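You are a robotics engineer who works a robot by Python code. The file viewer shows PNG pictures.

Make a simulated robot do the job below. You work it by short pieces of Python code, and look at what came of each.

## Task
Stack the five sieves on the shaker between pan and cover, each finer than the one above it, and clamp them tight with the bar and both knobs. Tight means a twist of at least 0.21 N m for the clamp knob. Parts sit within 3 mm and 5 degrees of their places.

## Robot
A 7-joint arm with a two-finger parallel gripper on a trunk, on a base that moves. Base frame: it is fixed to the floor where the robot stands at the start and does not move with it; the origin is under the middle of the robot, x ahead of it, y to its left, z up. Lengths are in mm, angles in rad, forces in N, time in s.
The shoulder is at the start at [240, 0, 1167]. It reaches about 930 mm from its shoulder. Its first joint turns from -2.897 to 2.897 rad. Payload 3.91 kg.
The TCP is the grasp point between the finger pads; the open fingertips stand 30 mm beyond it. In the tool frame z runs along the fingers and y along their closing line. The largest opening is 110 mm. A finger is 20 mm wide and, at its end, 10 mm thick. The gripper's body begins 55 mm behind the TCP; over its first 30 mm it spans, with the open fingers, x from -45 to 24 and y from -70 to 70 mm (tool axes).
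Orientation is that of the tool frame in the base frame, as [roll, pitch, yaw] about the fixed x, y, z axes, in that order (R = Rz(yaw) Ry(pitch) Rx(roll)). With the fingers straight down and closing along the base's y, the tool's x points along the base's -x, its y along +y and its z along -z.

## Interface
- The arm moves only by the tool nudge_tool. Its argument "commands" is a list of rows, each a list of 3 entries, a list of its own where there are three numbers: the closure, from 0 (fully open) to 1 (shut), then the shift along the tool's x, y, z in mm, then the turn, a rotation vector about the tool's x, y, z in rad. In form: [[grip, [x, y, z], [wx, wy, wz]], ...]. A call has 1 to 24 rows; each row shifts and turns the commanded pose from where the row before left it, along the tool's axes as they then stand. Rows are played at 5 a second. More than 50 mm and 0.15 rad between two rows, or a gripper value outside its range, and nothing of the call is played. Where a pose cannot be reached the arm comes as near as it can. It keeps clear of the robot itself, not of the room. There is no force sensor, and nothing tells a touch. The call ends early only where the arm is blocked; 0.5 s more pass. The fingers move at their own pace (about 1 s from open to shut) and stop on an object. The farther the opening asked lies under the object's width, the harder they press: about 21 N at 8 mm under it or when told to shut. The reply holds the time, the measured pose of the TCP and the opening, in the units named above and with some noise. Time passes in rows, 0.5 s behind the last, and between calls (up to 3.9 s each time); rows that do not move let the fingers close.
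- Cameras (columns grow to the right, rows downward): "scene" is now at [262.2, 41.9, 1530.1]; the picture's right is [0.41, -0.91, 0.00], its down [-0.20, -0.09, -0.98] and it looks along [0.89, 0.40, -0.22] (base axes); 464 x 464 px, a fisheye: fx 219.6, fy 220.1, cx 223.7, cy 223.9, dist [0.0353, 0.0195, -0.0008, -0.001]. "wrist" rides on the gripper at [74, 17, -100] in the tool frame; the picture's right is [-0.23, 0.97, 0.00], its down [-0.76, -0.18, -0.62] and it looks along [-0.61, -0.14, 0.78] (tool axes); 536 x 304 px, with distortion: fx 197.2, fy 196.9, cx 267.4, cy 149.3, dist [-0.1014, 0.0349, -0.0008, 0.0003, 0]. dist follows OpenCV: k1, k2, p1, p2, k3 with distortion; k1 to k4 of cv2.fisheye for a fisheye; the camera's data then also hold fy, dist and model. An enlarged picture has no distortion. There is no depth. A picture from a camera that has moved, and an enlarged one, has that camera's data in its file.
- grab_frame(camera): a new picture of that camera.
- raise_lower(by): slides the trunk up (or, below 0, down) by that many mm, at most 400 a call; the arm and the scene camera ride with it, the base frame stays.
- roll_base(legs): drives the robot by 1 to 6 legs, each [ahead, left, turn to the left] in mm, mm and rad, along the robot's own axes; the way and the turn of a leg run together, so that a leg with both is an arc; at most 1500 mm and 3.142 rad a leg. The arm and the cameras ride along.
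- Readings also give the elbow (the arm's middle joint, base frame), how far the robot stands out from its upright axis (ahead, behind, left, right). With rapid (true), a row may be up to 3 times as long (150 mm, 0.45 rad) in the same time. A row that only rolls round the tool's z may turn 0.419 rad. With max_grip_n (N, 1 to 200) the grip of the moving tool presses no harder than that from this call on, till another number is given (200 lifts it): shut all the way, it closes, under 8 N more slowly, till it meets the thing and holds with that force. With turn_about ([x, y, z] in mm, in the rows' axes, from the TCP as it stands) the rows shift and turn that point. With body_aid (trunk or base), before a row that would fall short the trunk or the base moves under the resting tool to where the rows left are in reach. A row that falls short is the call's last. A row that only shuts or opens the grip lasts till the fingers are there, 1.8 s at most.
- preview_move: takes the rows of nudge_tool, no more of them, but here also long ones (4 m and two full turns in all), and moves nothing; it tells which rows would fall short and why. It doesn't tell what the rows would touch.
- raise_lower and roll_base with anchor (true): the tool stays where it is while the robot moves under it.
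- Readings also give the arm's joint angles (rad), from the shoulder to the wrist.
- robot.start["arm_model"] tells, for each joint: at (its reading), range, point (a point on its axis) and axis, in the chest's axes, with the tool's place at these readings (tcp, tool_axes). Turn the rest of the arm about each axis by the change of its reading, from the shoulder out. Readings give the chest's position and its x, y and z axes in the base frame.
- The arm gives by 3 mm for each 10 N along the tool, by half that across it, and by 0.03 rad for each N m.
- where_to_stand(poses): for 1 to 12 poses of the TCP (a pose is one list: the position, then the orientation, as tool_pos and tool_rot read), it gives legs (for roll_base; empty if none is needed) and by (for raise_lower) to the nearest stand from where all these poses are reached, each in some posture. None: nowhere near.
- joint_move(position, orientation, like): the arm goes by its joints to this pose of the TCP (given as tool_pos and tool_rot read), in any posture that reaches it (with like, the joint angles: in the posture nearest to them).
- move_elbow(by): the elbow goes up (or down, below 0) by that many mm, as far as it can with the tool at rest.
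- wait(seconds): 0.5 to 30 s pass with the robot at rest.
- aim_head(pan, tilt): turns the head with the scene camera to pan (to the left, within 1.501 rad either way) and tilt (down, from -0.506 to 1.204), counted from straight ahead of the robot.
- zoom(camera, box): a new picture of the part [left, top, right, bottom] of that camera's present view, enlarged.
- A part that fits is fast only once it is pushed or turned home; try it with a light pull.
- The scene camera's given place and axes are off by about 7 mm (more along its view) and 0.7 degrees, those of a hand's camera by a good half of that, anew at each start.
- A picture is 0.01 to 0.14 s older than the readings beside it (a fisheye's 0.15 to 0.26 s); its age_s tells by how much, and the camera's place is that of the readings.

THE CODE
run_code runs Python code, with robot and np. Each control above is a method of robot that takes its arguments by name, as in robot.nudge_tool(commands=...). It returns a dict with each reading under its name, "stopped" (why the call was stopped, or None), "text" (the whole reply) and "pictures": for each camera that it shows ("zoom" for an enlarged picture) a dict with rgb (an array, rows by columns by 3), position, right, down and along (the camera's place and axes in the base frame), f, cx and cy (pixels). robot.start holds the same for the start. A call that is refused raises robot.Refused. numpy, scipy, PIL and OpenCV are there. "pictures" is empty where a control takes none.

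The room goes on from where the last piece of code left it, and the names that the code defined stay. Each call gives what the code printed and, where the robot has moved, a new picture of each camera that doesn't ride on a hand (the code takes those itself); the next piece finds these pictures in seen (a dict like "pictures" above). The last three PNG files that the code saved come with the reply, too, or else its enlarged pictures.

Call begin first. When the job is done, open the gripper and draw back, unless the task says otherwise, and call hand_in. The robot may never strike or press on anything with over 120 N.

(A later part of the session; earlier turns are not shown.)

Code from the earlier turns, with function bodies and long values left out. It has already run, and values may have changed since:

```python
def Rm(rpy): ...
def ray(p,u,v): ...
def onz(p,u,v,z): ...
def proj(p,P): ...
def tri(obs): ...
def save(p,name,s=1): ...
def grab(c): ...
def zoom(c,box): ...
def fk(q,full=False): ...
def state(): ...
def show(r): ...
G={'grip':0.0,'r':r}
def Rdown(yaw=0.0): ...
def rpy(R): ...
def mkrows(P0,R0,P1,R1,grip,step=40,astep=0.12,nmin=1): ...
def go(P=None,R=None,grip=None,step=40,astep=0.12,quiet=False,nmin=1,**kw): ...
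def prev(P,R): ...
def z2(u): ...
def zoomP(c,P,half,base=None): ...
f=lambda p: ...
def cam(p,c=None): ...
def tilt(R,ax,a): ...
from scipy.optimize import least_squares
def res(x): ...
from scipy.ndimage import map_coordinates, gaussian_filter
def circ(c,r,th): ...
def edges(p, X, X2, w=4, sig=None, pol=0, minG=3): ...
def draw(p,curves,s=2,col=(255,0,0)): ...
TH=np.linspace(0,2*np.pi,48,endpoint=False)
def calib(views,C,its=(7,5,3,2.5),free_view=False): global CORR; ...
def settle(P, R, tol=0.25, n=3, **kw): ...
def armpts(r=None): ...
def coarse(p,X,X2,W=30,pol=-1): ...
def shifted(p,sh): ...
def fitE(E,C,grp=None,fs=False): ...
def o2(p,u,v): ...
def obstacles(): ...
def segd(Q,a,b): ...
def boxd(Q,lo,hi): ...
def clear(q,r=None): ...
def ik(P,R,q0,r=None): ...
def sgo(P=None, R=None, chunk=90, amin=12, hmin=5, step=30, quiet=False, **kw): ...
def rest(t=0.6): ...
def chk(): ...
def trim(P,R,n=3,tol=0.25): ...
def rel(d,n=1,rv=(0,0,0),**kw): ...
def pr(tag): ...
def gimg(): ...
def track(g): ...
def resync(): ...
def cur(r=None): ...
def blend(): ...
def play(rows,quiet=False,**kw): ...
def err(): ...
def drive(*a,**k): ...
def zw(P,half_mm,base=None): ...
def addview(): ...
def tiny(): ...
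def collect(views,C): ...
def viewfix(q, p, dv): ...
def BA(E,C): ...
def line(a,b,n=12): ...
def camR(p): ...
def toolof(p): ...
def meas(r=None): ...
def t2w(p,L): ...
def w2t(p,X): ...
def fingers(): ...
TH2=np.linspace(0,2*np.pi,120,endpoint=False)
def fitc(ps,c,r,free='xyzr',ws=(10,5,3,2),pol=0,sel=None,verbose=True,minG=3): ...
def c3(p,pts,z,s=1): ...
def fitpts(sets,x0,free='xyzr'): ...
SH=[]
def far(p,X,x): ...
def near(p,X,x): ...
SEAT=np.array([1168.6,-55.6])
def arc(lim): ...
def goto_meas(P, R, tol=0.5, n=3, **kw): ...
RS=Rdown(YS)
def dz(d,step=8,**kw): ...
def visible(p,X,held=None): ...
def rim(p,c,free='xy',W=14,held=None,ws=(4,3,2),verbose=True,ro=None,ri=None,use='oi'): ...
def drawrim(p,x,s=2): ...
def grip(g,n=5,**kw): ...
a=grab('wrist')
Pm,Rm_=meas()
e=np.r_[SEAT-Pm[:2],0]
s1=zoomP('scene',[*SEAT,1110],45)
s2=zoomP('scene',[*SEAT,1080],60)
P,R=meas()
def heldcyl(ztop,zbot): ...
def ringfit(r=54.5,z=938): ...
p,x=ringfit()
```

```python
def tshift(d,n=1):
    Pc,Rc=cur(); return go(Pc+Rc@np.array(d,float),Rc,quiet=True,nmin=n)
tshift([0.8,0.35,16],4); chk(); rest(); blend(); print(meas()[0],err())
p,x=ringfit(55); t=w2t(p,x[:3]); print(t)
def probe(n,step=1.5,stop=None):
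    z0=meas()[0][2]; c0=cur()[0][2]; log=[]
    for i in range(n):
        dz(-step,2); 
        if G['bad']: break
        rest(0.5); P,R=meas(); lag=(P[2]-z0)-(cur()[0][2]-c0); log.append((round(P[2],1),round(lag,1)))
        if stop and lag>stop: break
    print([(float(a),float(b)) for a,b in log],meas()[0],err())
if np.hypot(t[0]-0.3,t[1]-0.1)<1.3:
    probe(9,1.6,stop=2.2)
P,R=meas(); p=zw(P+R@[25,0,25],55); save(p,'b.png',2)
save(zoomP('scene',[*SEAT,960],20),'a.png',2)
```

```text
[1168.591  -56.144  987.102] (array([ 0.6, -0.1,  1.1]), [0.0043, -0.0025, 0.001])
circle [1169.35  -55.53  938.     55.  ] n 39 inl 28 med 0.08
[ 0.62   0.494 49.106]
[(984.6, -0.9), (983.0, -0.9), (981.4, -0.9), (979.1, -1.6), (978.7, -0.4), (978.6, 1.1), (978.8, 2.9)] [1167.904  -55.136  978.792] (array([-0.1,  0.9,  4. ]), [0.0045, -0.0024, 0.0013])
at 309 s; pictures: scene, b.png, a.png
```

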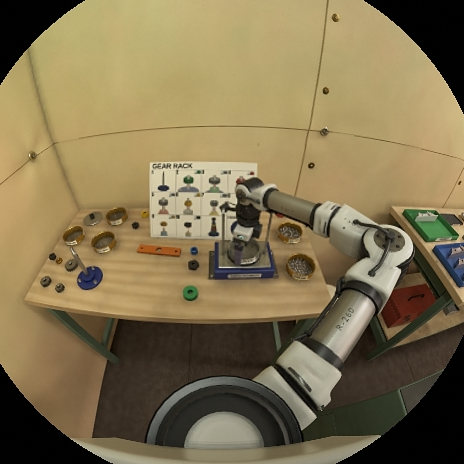

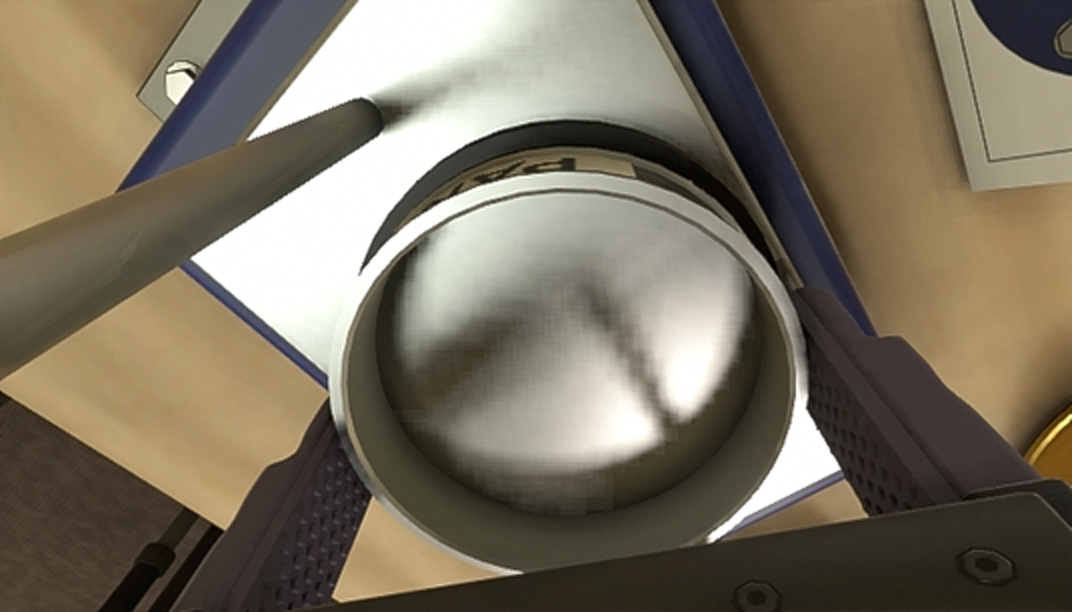

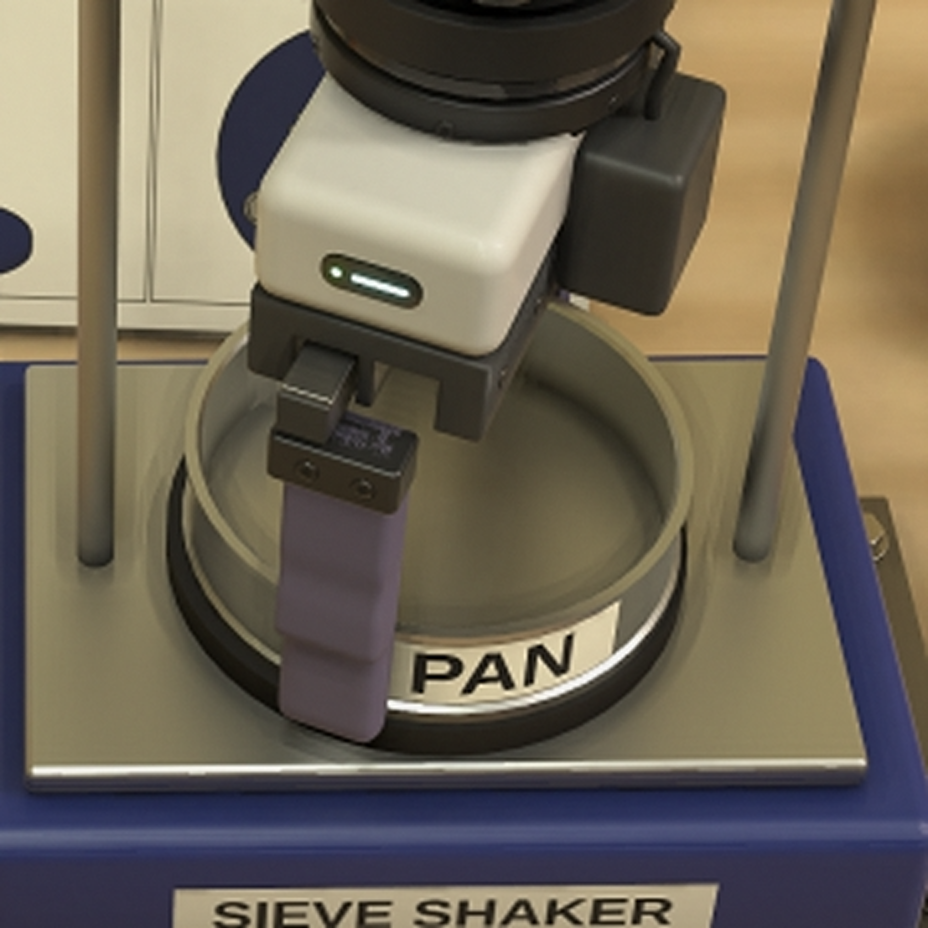

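```python
dz(3,2); rest(0.5); print(meas()[0],err()); grip(0.0,4); rest(0.5)
sgo(cur()[0]+[0,0,40],cur()[1],step=10); chk(); rest(); blend()
p=zw([*SEAT,968],60); x=rim(p,[*SEAT,972],free='xyz'); save(drawrim(p,x,2.5),'b.png')
sgo([*cur()[0][:2],1190],cur()[1],step=20); chk(); rest(); blend()
save(zoomP('scene',[*SEAT,960],20),'a.png',2)
```

```text
[1167.844  -55.19   978.792] (array([-0.2,  0.8,  1. ]), [0.0048, -0.0021, 0.0009])
width 110.0
at [1167.3, -53.9, 1018.0] [3.141, -0.007, 1.154] w 110.0 elb [867.0, -253.0, 1266.1] q7 -0.48 clear (np.float64(24.0), 'wrist', 'rodR') (np.float64(13.0), 'body', 'rodR')
rim [1167.93  -54.43  969.33   52.1    48.7 ] n 109 inl 65 tool [ 0.12 -0.73 49.17]
at [1168.4, -55.9, 1189.3] [3.141, -0.007, 1.152] w 110.0 elb [858.7, -229.0, 1329.0] q7 -0.553 clear (np.float64(82.0), 'wrist', 'rodR') (np.float64(33.0), 'body', 'rodR')
at 317 s; pictures: scene, b.png, a.png
```

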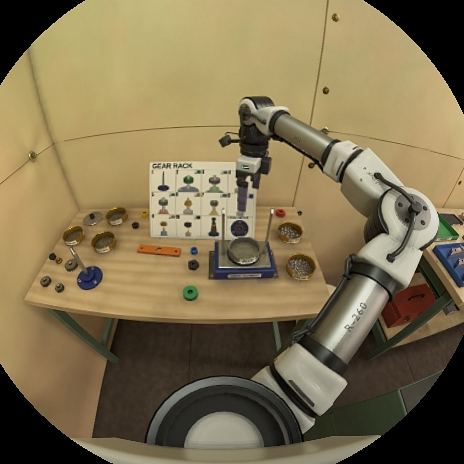

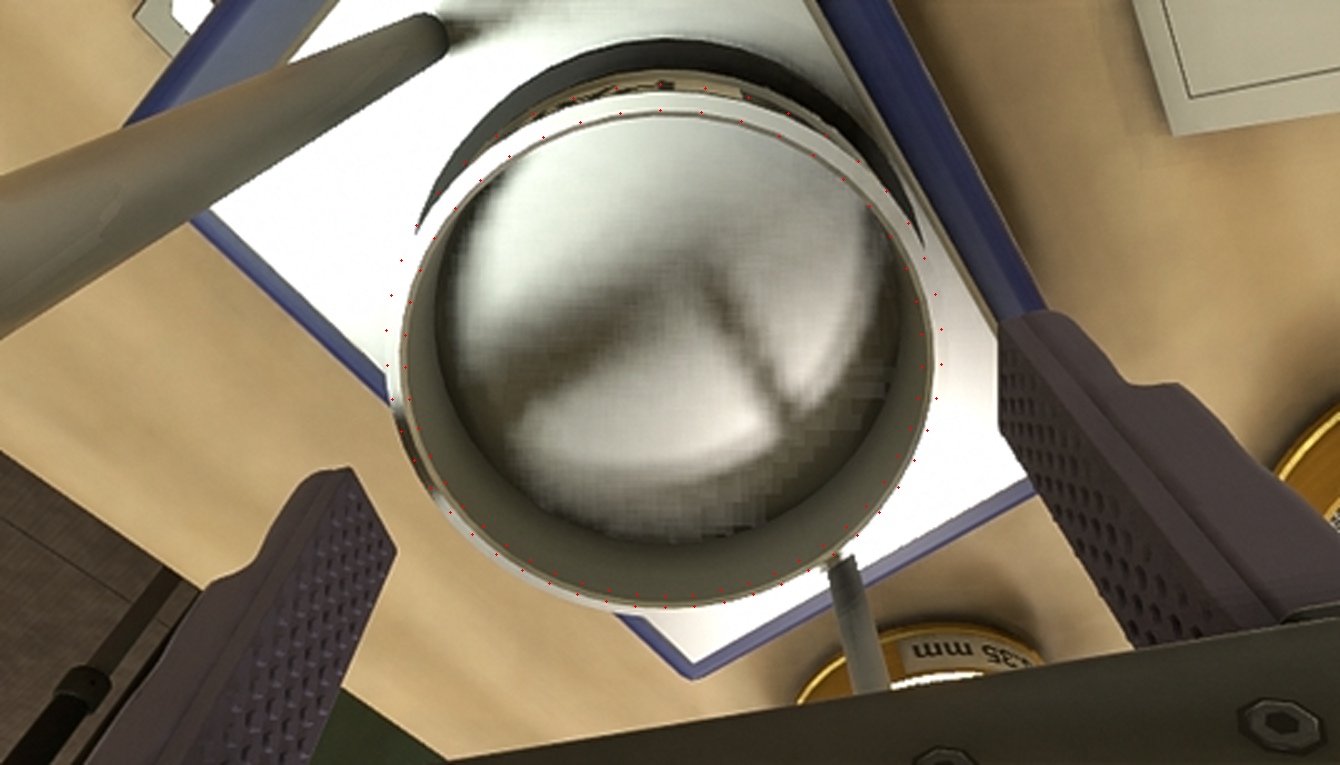

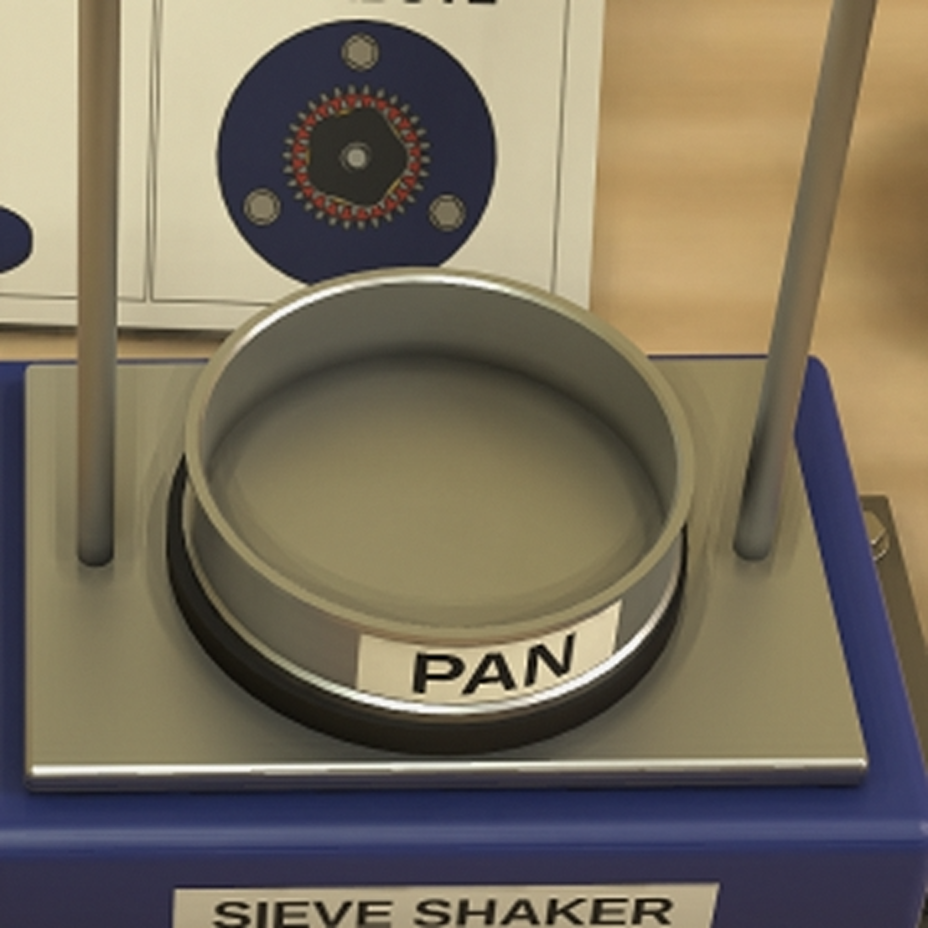

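```python
sgo([1200,-200,1200],RS); chk()
drive(482,18); chk()
def hover(c,R,ztop=911.5,show_=True):
    c=np.array(c,float)
    sgo([*c[:2],max(1060,min(cur()[0][2],1200))],R,quiet=True); chk(); rest(); blend()
    sgo([*c[:2],1010],R); chk(); rest(); blend()
    p=zw([*c[:2],ztop-3],68); x=rim(p,[*c[:2],ztop],W=40)
    sgo(cur()[0]+np.r_[x[:2],955]-meas()[0],cur()[1],step=15); chk(); rest(); blend()
    p2=zw([*x[:2],ztop-3],58); x2=rim(p2,x[:3],W=8); rim(p2,x2[:3],W=0,free='xyz')
    save(np.vstack([drawrim(p,x),drawrim(p2,x2)]),'a.png'); return x2
x=hover([1319,-247],RS)
```

```text
at [1198.6, -200.3, 1198.4] [-3.139, 0.001, 1.154] w 110.0 elb [851.0, -245.8, 1315.3] q7 -0.932 clear (np.float64(154.0), 'wrist', 'rodR') (np.float64(120.0), 'body', 'rodR')
t 321.1 pos [1270.3, -196.6, 1199.9] rot [3.14, 0.001, 1.153] w 110.0 q [1.018, 1.972, -1.485, 1.182, -1.225, 1.794, -0.932] elb [920.4, -239.4, 1312.3] base [482.6, 22.3, 0.003] trunk [-685.0, -2.0] stopped None
at [1316.9, -249.6, 1011.9] [-3.141, 0.001, 1.153] w 110.0 elb [957.2, -249.0, 1215.4] q7 -1.054 clear (np.float64(116.0), 'fore', 'rodR') (np.float64(62.0), 'cam', 'card')
rim [1321.4  -257.16  911.5    52.1    48.7 ] n 107 inl 42 tool [ -6.23   5.2  100.22]
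at [1317.2, -256.5, 954.0] [-3.141, 0.001, 1.153] w 110.0 elb [958.7, -253.8, 1183.8] q7 -1.07 clear (np.float64(100.0), 'fore', 'rodR') (np.float64(57.0), 'cam', 'card')
rim [1320.47 -257.24  911.5    52.1    48.7 ] n 106 inl 37 tool [-1.2   0.95 43.3 ]
rim [1320.75 -257.11  913.03   52.1    48.7 ] n 107 inl 58 tool [-0.98  1.16 41.77]
at 329 s; pictures: scene, a.png
```

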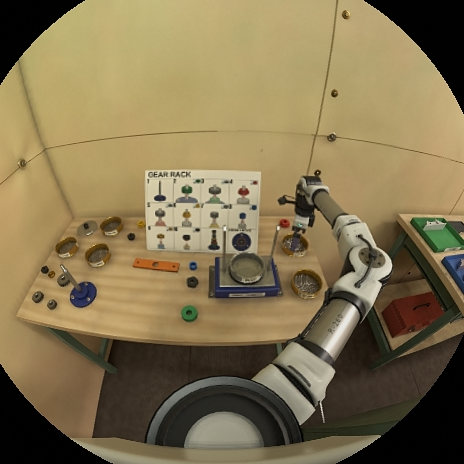

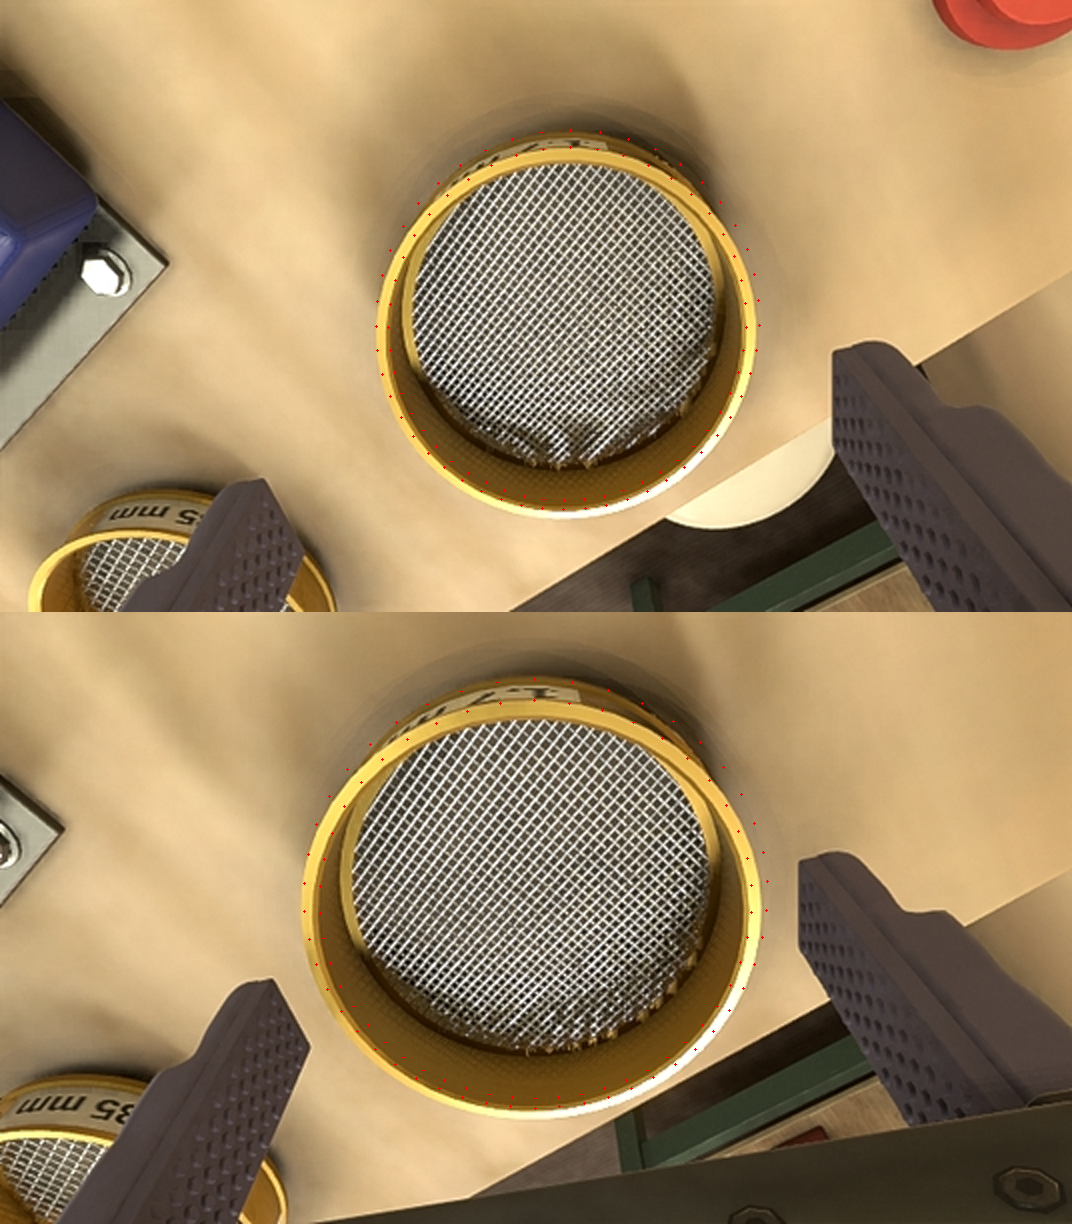

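```python
def chan(p,wts):
    q={k:v for k,v in p.items() if k!='sm'}; g=p['rgb'].astype(np.float32)@np.array(wts,np.float32); q['rgb']=np.repeat(g[:,:,None]/1.7,3,2); return q
def brim(p,c,free='xy',W=14,held=None,ws=(3,2,2),verbose=True,ro=52.3,ri=49.0):
    x=np.r_[np.array(c,float)[:3],ro,ri]; q=cam(p); idx=['xyzoi'.index(k) for k in free]
    d=x[:2]-q['position'][:2]; d/=np.linalg.norm(d); cs=np.cos(TH2)*d[0]+np.sin(TH2)*d[1]
    pR=chan(p,[0.5,0.5,0]); pY=chan(p,[0.6,0.4,-1]); pB=chan(p,[0.25,0.25,-1])
    sets=[(4,cs>-0.3,pR,-1),(4,cs<-0.45,pY,-1),(3,cs>-0.5,pB,1)]
    if W:
        H,Wd=p['rgb'].shape[:2]; g=gaussian_filter(pR['rgb'][:,:,0],1.0); y=gaussian_filter(pY['rgb'][:,:,0],1.0)
        dx,dy=np.meshgrid(np.arange(-W,W+1),np.arange(-W,W+1)); sc=np.zeros(dx.shape)
        m=visible(p,circ(x[:3],50.5,TH2),held)
        A=[proj(q,circ(x[:3],r_,TH2[m])) for r_ in (47.3,50.6,54)]
        def S(im,uv):
            return im[np.clip(np.round(uv[1]+dy).astype(int),0,H-1),np.clip(np.round(uv[0]+dx).astype(int),0,Wd-1)]
        for a,b,c_ in zip(*A): sc+=np.clip(S(g,b)-S(g,a),-40,40)+0.5*np.clip(S(y,b)-S(y,a),-30,30)+0.7*np.clip(S(y,b)-S(y,c_),-30,30)
        i=np.unravel_index(sc.argmax(),sc.shape); x[:3]=onz(q,*(proj(q,x[:3])[0]+[dx[i],dy[i]]),x[2])
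    for w in ws:
        E=[]
        for j,m,pp,pol in sets:
            X=circ(x[:3],x[j],TH2); ok,e,n=edges(pp,X,circ(x[:3],x[j],TH2+.01),w=w,pol=pol,minG=4); ok&=m&visible(p,X,held); E.append((j,TH2[ok],e[ok],n[ok]))
        sc=((x[:3]-q['position'])@q['along'])/q['f']
        def res(y):
            z=x.copy(); z[idx]=y
            return np.concatenate([((proj(q,circ(z[:3],z[j],th))-e)*n).sum(1)*sc for j,th,e,n in E if len(th)])
        s=least_squares(res,x[idx],loss='cauchy',f_scale=0.3); x[idx]=s.x
    if verbose: print('brim',x.round(2),'n',len(s.fun),'inl',int((abs(s.fun)<0.4).sum()),'tool',w2t(p,x[:3]).round(2))
    return x
p=zw([*x[:2],908],58); x1=brim(p,x[:3],W=20); brim(p,x1[:3],W=0,free='xyoi'); x1=brim(p,x1[:3],W=0,free='xyz')
save(drawrim(p,x1,2.5),'a.png')
```

```text
brim [1317.91 -259.77  911.5    52.3    49.  ] n 153 inl 82 tool [-4.56 -0.35 43.31]
brim [1317.59 -259.9   911.5    52.78   49.48] n 159 inl 123 tool [-4.8  -0.6  43.31]
brim [1318.05 -259.31  912.85   52.3    49.  ] n 160 inl 125 tool [-4.08 -0.41 41.96]
at 329 s; pictures: a.png
```

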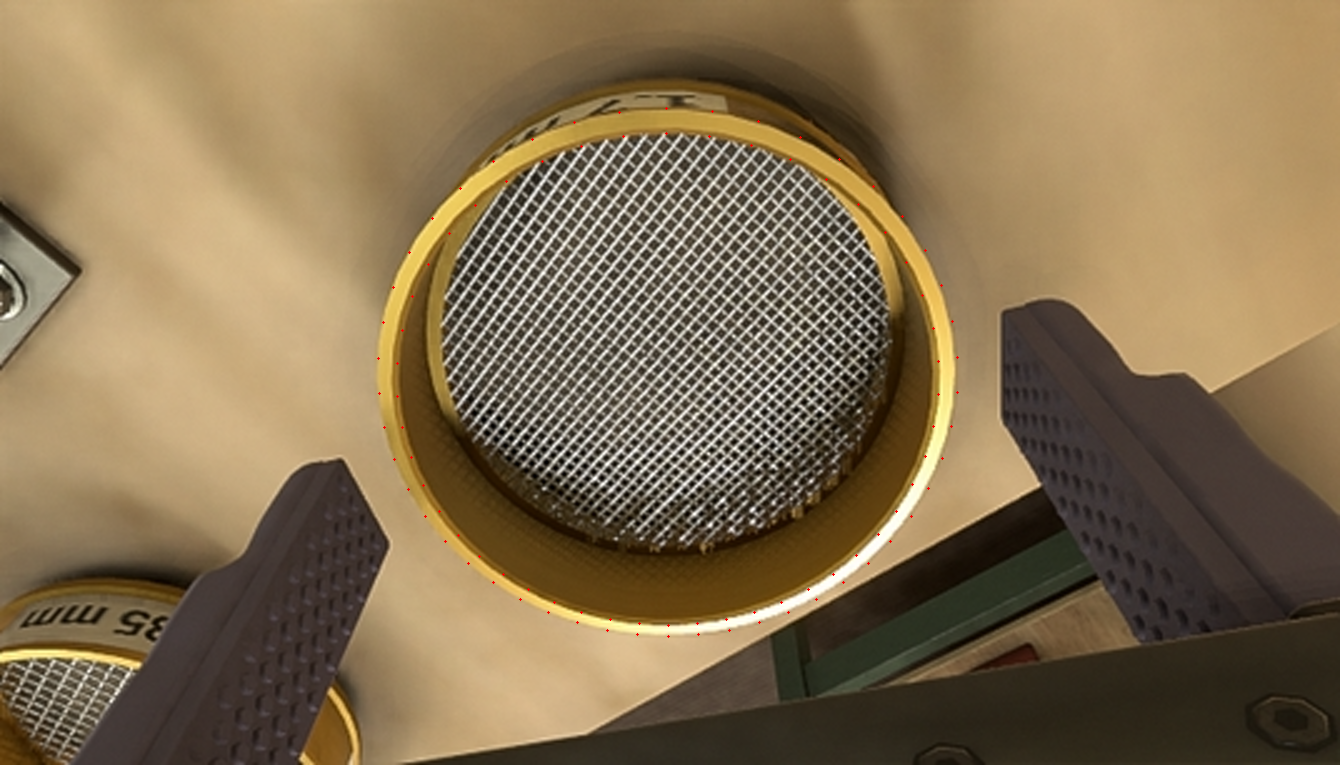

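```python
def look_rim(c,W=8,half=58,free='xyz',**k):
    p=zw([c[0],c[1],c[2]-3],half); x=brim(p,c[:3],W=W,verbose=False,**k); x=brim(p,x[:3],W=0,free=free,**k); return p,x
def hover(c,R,ztop=912.7):
    c=np.array(c,float)
    sgo([*c[:2],max(1060,min(cur()[0][2],1200))],R,quiet=True); chk(); rest(); blend()
    sgo([*c[:2],1010],R); chk(); rest(); blend()
    p,x=look_rim([*c[:2],ztop],W=45,half=68,free='xy')
    sgo(cur()[0]+np.r_[x[:2],955]-meas()[0],cur()[1],step=15); chk(); rest(); blend()
    p2,x2=look_rim(x)
    save(np.vstack([drawrim(p,x),drawrim(p2,x2)]),'a.png'); return x2
def pick(x):
    for i in range(4):
        p,x=look_rim(x); t=w2t(p,x[:3])
        if abs(t[0])<0.9 and abs(t[1])<0.7 and abs(t[2]-36)<2: break
        tshift([t[0],t[1],t[2]-36],2); chk(); rest()
    assert abs(t[0])<1.5 and abs(t[1])<1.2 and abs(x[2]-912.7)<2
    dz(-10,4); chk(); rest(); p,x=look_rim(x); t=w2t(p,x[:3]); assert abs(t[1])<2.0
    Pc,Rc=cur(); go(Pc+Rc@[t[0]*0.7,t[1]*0.7,t[2]-6.0],Rc,step=5,quiet=True); chk(); rest()
    p,x=look_rim(x); print('at',meas()[0],err())
    grip(1.0); rest(); assert 101<G['r']['gripper_width']<106
    p1,x1=look_rim(x); t=w2t(p1,x1[:3])
    dz(30,6); chk(); rest(); blend(); P,R=meas(); p2,x2=look_rim(P+R@t); G['held']=w2t(p2,x2[:3])
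    print('held',G['held'],G['r']['gripper_width'])
    save(np.vstack([drawrim(p1,x1),drawrim(p2,x2)]),'b.png')
pick(x1)
```

```text
brim [1317.96 -259.34  912.7    52.3    49.  ] n 158 inl 125 tool [-4.14 -0.49 42.11]
brim [1317.34 -260.88  912.63   52.3    49.  ] n 160 inl 126 tool [-0.52  0.04 35.82]
brim [1317.46 -259.94  911.47   52.3    49.  ] n 153 inl 126 tool [-0.51  0.04 26.23]
brim [1319.02 -260.97  911.18   52.3    49.  ] n 120 inl 88 tool [-0.2   1.09  6.82]
at [1318.1   -260.342  918.001] (array([-0.7, -0.7,  0.2]), [0.0001, -0.0, 0.0011])
width 104.7
brim [1317.88 -260.28  910.93   52.3    49.  ] n 97 inl 71 tool [ 0.03 -0.33  7.07]
brim [1316.95 -260.56  941.69   52.3    49.  ] n 99 inl 68 tool [ 0.08 -0.31  6.99]
held [ 0.078 -0.311  6.989] 104.7
at 338 s; pictures: scene, b.png
```

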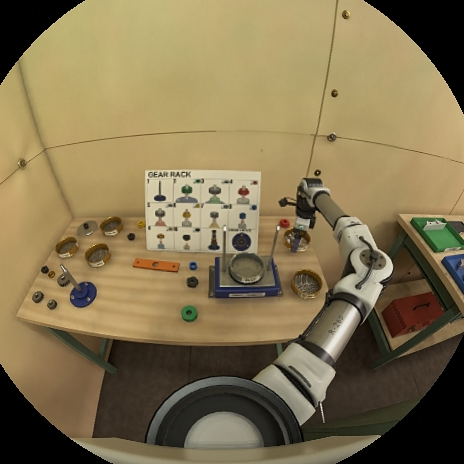

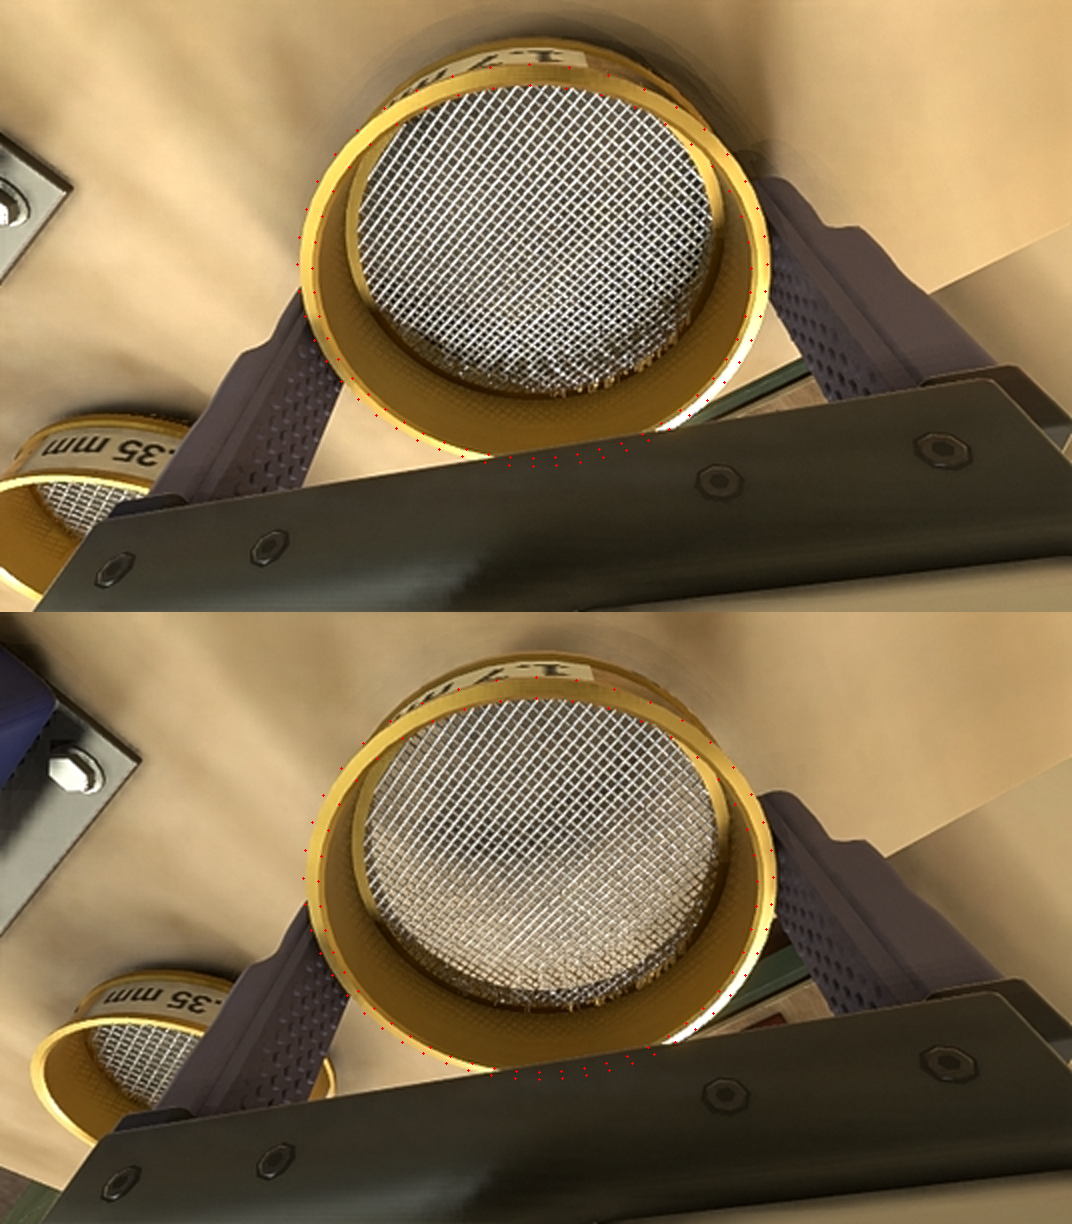

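```python
def rodtip(p,guess):
    return None
def over_seat(ztop,gap=22):
    Pc,Rc=cur()
    if Pc[2]<1184: sgo([*Pc[:2],1190],Rc,step=25,quiet=True); chk()
    sgo([*SEAT,1190],RS,step=25); chk(); rest(); blend()
    p=zw([*SEAT,938]+cur()[1]@[35,0,0],50)
    x=fitc([p],[*SEAT,938.5],55,free='xy',ws=(14,6,3,2),pol=-1,sel=lambda p,X,x:visible(p,X,heldcyl(6,38))&arc(-1e9)(p,X,x)&~arc(-30)(p,X,x))
    G['ring']=x; save(draw(p,[circ(x[:3],x[3],TH)],2),'c.png')
    assert np.linalg.norm(x[:2]-SEAT)<5
    zt=ztop+G['held'][2]+31.5+gap
    print(goto_meas(np.array([*x[:2],1190]),RS,tol=1.0,n=2))
    sgo([*cur()[0][:2],zt],cur()[1],step=15); chk(); rest(); blend()
def seatlook(ztop):
    P,R=meas(); p=zw(P+R@[40,5,P[2]-ztop+5],44); hc=heldcyl(6,38)
    nr=lambda p,X,x:visible(p,X,hc)&~arc(-25)(p,X,x)
    g=G['ring']
    xr=fitc([p],g[:3],55,free='xy',ws=(6,3,2),pol=-1,sel=nr)
    xo=fitc([p],[*xr[:2],ztop-2.0],52.3,free='xy',ws=(4,3,2),pol=1,sel=nr)
    xi=fitc([chan(p,[.5,.5,0])],[*xo[:2],ztop-0.8],48.8,free='xy',ws=(4,3,2),pol=0,sel=nr)
    print('tool: ring',w2t(p,xr[:3]),'outer',w2t(p,xo[:3]),'inner',w2t(p,xi[:3]),'held',G['held'])
    save(draw(p,[circ(x[:3],x[3],TH) for x in (xr,xo,xi)],2.5),'b.png'); return p,xr,xo,xi
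over_seat(972.5); o=seatlook(972.5)
```

```text
at [1168.3, -55.0, 1190.6] [3.14, 0.001, 1.153] w 104.7 elb [884.8, -264.2, 1324.3] q7 -0.433 clear (np.float64(155.0), 'wrist', 'rodR') (np.float64(116.0), 'body', 'rodR')
circle [1167.77  -54.85  938.5    55.  ] n 38 inl 38 med 0.08
(array([-1.12, -0.62,  0.33]), [0.003, -0.001, -0.0028])
at [1163.4, -54.4, 1034.0] [3.14, -0.003, 1.149] w 104.7 elb [889.3, -286.0, 1253.9] q7 -0.351 clear (np.float64(32.0), 'wrist', 'rodL') (np.float64(14.0), 'body', 'rodR')
circle [1168.52  -54.69  938.5    55.  ] n 39 inl 28 med 0.1
circle [1167.99  -55.43  970.5    52.3 ] n 23 inl 16 med 0.1
Traceback (most recent call last):
  File "code50", line 24, in <module>
    over_seat(972.5); o=seatlook(972.5)
                        ~~~~~~~~^^^^^^^
  File "code50", line 21, in seatlook
    xi=fitc([chan(p,[.5,.5,0])],[*xo[:2],ztop-0.8],48.8,free='xy',ws=(4,3,2),pol=0,sel=nr)
  File "code34", line 14, in fitc
    s=least_squares(res,x[idx],loss='cauchy',f_scale=0.25); x[idx]=s.x
  File "code34", line 13, in res
    return np.concatenate([((proj(q,circ(z[:3],z[3],th))-e)*n).sum(1)*((z[:3]-q['position'])@q['along'])/q['f'] for q,th,e,n in E if len(th)])
           ~~~~~~~~~~~~~~^^^^^^^^^^^^^^^^^^^^^^^^^^^^^^^^^^^^^^^^^^^^^^^^^^^^^^^^^^^^^^^^^^^^^^^^^^^^^^^^^^^^^^^^^^^^^^^^^^^^^^^^^^^^^^^^^^^^^
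ValueError: need at least one array to concatenate
at 353 s; pictures: scene, c.png
```

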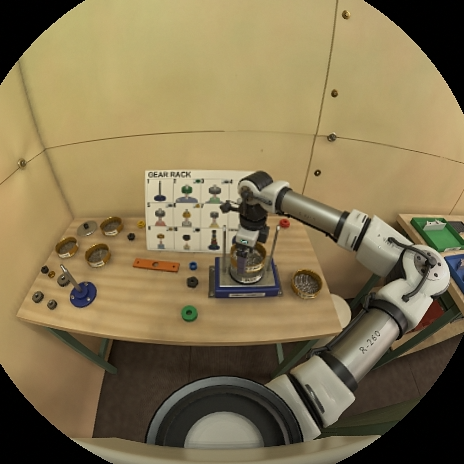

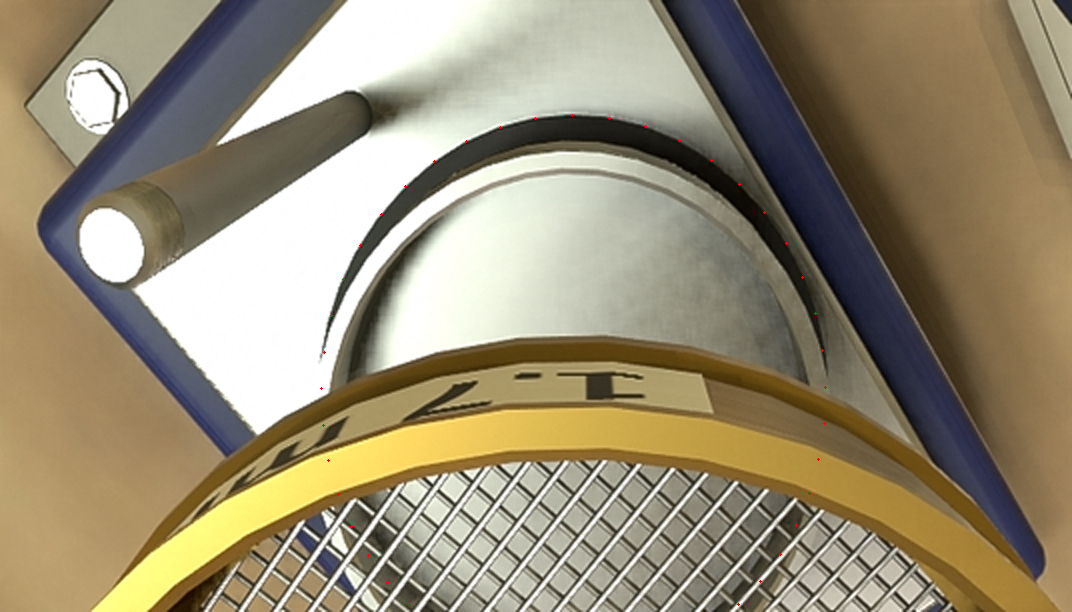

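```python
def seatlook(ztop,outer=True):
    P,R=meas(); p=zw(P+R@[40,5,P[2]-ztop+5],44); hc=heldcyl(6,38)
    nr=lambda p,X,x:visible(p,X,hc)&~arc(-25)(p,X,x)
    g=G['ring']; xs=[]
    xr=fitc([p],g[:3],55,free='xy',ws=(6,3,2),pol=-1,sel=nr); xs.append(xr); G['ring']=xr
    if outer:
        try: xs.append(fitc([p],[*xr[:2],ztop-2.0],52.3,free='xy',ws=(4,3,2),pol=1,sel=nr))
        except ValueError: pass
    ts=[w2t(p,[*x[:2],ztop]) for x in xs]
    print('targets in tool',[t.round(2).tolist() for t in ts],'held',G['held'].round(2))
    save(draw(p,[circ(x[:3],x[3],TH) for x in xs],2.5),'b.png'); return ts
def seat(ztop):
    h=np.array([G['held'][0],0.0])
    ts=seatlook(ztop); t=np.mean(ts,0) if np.linalg.norm(ts[0]-ts[-1])<1.6 else ts[0]
    off=t-ts[0]
    gap=t[2]-(G['held'][2]+31.5)
    tshift([*(t[:2]-h),gap-5],4); chk(); rest()
    for i in range(4):
        t=seatlook(ztop,False)[0]+off
        if np.linalg.norm(t[:2]-h)<0.7: break
        tshift([*(t[:2]-h),0]); chk(); rest()
    assert np.linalg.norm(t[:2]-h)<1.3
    dz(-3,2); rest()
    probe(10,1.6,stop=2.2)
    print('expected',ztop+G['held'][2]+25.3)
    save(zoomP('scene',[*SEAT,ztop],22),'a.png',2)
seat(972.5)
```

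```text
circle [1168.49  -54.67  938.5    55.  ] n 39 inl 28 med 0.1
circle [1167.98  -55.43  970.5    52.3 ] n 23 inl 16 med 0.1
targets in tool [[-0.5, 2.99, 62.1], [-1.39, 2.84, 62.1]] held [ 0.08 -0.31  6.99]
circle [1168.99  -54.83  938.5    55.  ] n 40 inl 31 med 0.11
targets in tool [[1.31, -0.2, 42.73]] held [ 0.08 -0.31  6.99]
circle [1169.    -54.83  938.5    55.  ] n 40 inl 31 med 0.12
targets in tool [[1.31, -0.2, 42.73]] held [ 0.08 -0.31  6.99]
circle [1168.46  -55.63  938.5    55.  ] n 38 inl 32 med 0.08
targets in tool [[0.02, 0.32, 42.39]] held [ 0.08 -0.31  6.99]
[(1010.6, 0.0), (1009.6, 0.6), (1007.3, -0.0), (1005.7, -0.1), (1003.8, -0.3), (1003.8, 1.2), (1003.7, 2.8)] [1169.11   -56.225 1003.726] (array([ 0. , -0.3,  3.3]), [-0.0049, -0.0034, 0.0006])
expected 1004.7891454903433
at 365 s; pictures: scene, b.png, a.png
```

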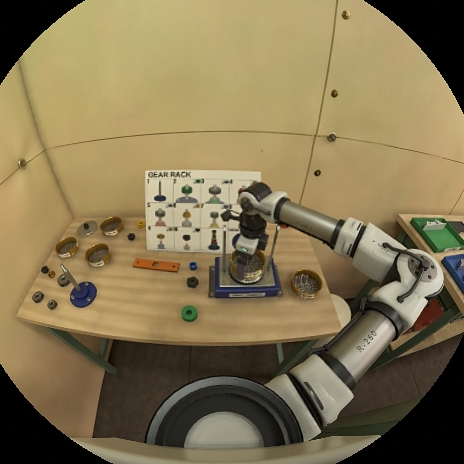

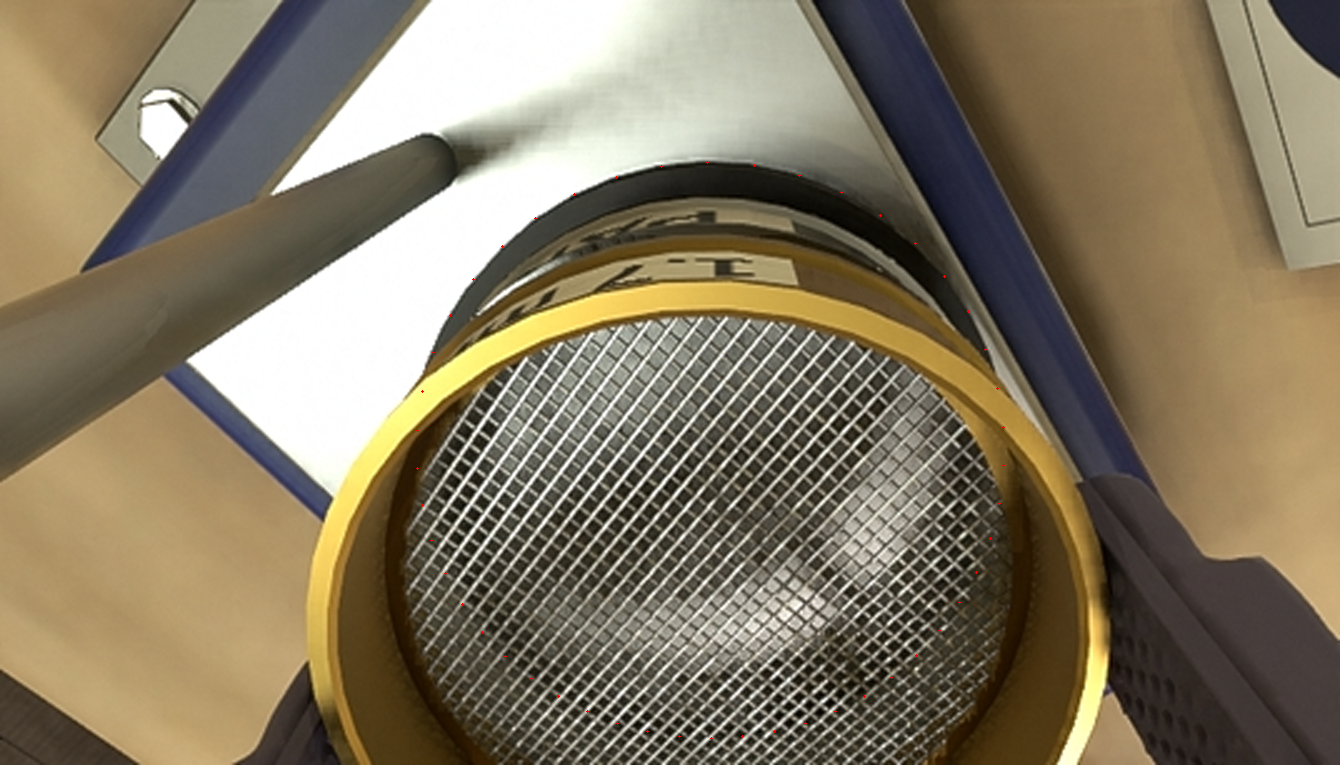

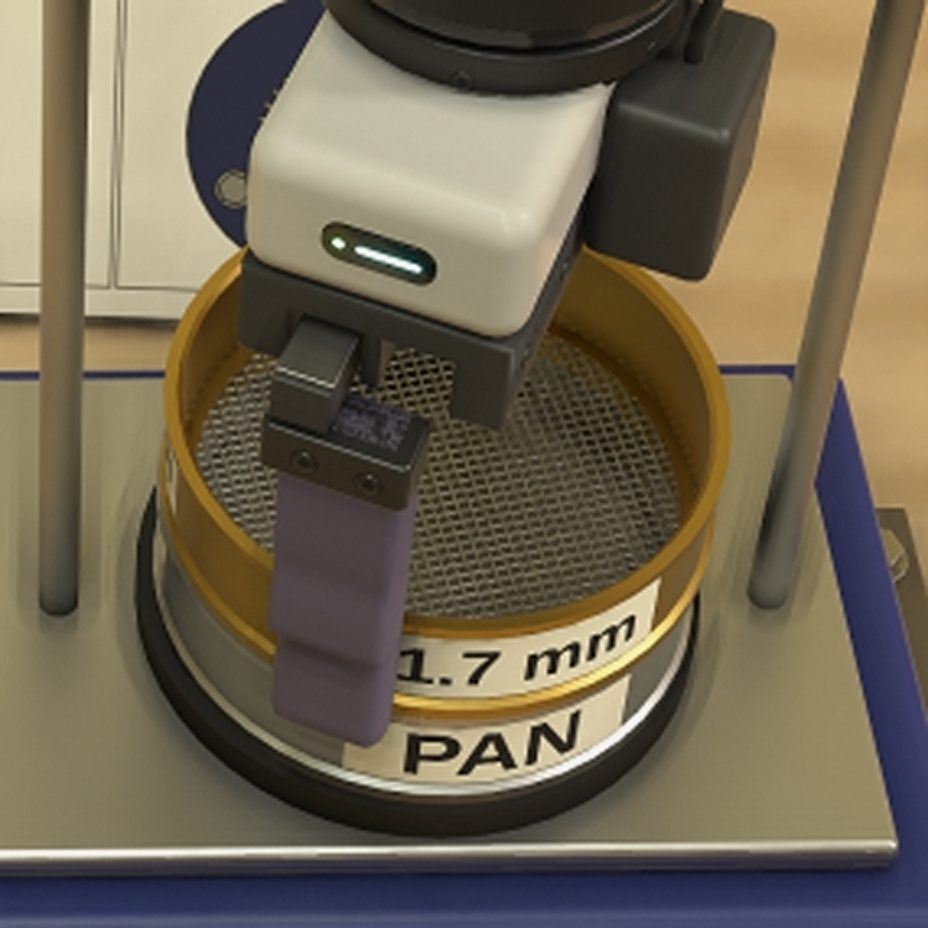

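```python
def release(ztop):
    dz(3,2); rest(0.5); grip(0.0,4); rest(0.5); assert G['r']['gripper_width']>108
    sgo(cur()[0]+[0,0,40],cur()[1],step=8,quiet=True); chk(); rest(); blend()
    p,x=look_rim([*G['ring'][:2],ztop],W=8); save(drawrim(p,x,2),'b.png')
    P,R=meas(); pp=zw(P+R@[40,5,P[2]-ztop+5],44)
    xr=fitc([pp],G['ring'][:3],55,free='xy',ws=(6,3,2),pol=-1,sel=lambda p,X,x:~arc(-25)(p,X,x))
    print('top rim off ring',(x[:2]-xr[:2]).round(2),'z',x[2].round(1))
    sgo([*cur()[0][:2],1195],cur()[1],step=20,quiet=True); chk(); rest(); blend()
    save(zoomP('scene',[*SEAT,ztop-20],24),'a.png',1.5)
release(997.5)
sgo([1050,60,1200],RS); chk()
drive(615,25); chk()
drive(620,245)
```

```text
width 109.9
brim [1167.    -56.85  997.32   52.3    49.  ] n 174 inl 122 tool [-0.32  0.89 45.7 ]
circle [1167.25  -55.96  938.5    55.  ] n 42 inl 36 med 0.11
top rim off ring [-0.25 -0.89] z 997.3
at [1049.9, 61.9, 1200.8] [3.139, -0.001, 1.148] w 109.9 elb [893.5, -254.0, 1328.5] q7 0.044 clear (np.float64(168.0), 'wrist', 'rodL') (np.float64(126.0), 'body', 'rodL')
t 376.9 pos [1179.1, 60.1, 1202.0] rot [-3.14, -0.003, 1.144] w 109.9 q [1.11, 1.976, -1.066, 2.142, -0.953, 1.731, 0.042] elb [1022.3, -258.0, 1328.1] base [610.5, 22.9, -0.003] trunk [-685.0, -3.0] stopped None
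t 379.9 pos [1189.3, 282.2, 1199.9] rot [-3.14, -0.003, 1.144] w 109.9 q [1.11, 1.976, -1.066, 2.142, -0.953, 1.731, 0.042] elb [1029.9, -32.6, 1326.3] base [618.0, 242.1, -0.001] trunk [-685.0, -2.0] stopped None
at 380 s; pictures: scene, b.png, a.png
```

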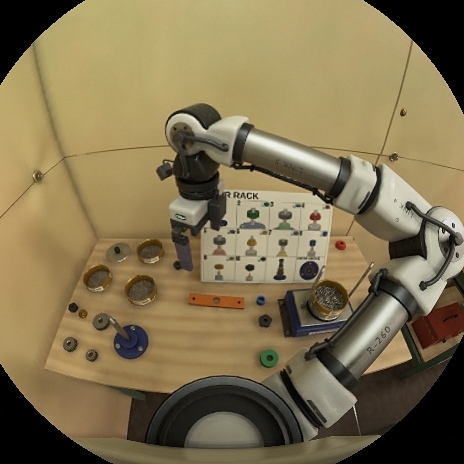

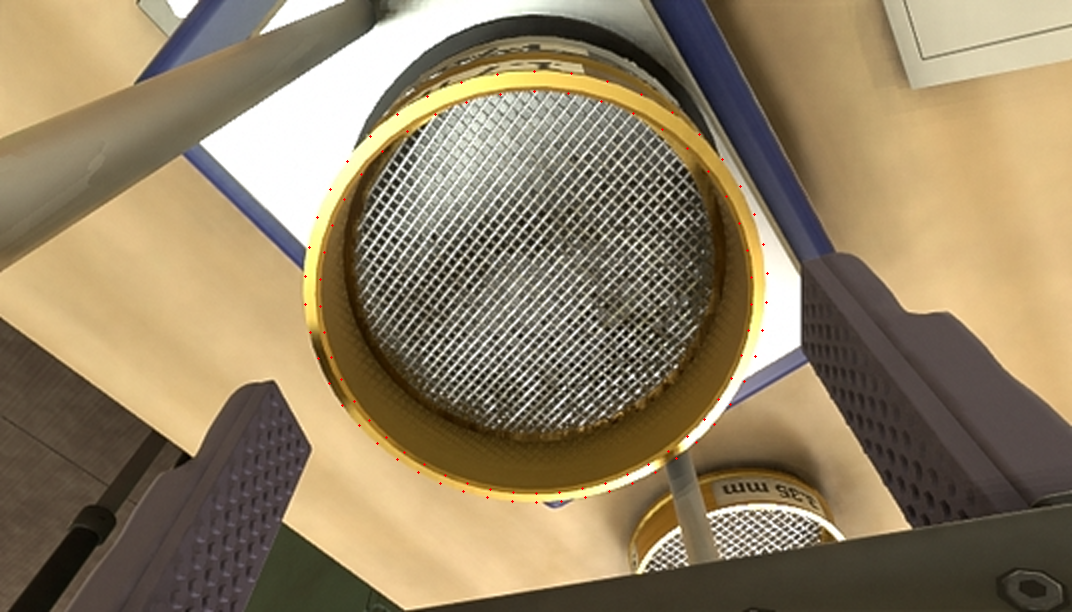

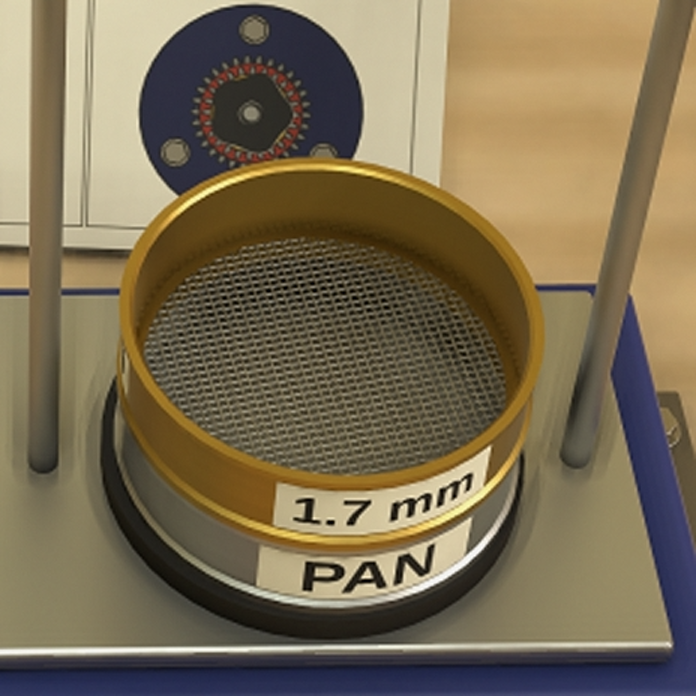

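```python
R1=Rdown(-0.2)
sgo([1330,480,1190],R1); chk()
x=hover([1423,516],R1)
save(zoomP('scene',[1400,540,900],25),'c.png',1.5)
```

```text
at [1328.8, 480.6, 1190.2] [-3.139, -0.004, 2.942] w 109.9 elb [1193.4, 164.5, 1286.7] q7 -1.677 clear (np.float64(109.0), 'upper', 'rodL') (np.float64(120.0), 'body', 'wallB')
at [1421.7, 515.5, 1010.0] [-3.141, 0.001, 2.939] w 109.9 elb [1218.1, 216.5, 1193.0] q7 -1.864 clear (np.float64(39.0), 'wrist', 'wallB') (np.float64(26.0), 'body', 'wallB')
brim [1423.16  511.35  912.7    52.3    49.  ] n 194 inl 117 tool [-2.29 -2.61 99.1 ]
at [1422.7, 512.2, 953.9] [3.14, 0.001, 2.939] w 109.9 elb [1221.1, 213.9, 1165.3] q7 -1.866 clear (np.float64(38.0), 'fore', 'wallB') (np.float64(27.0), 'body', 'wallB')
brim [1426.39  511.56  909.41   52.3    49.  ] n 194 inl 176 tool [-1.94  0.02 44.17]
at 393 s; pictures: scene, a.png, c.png
```

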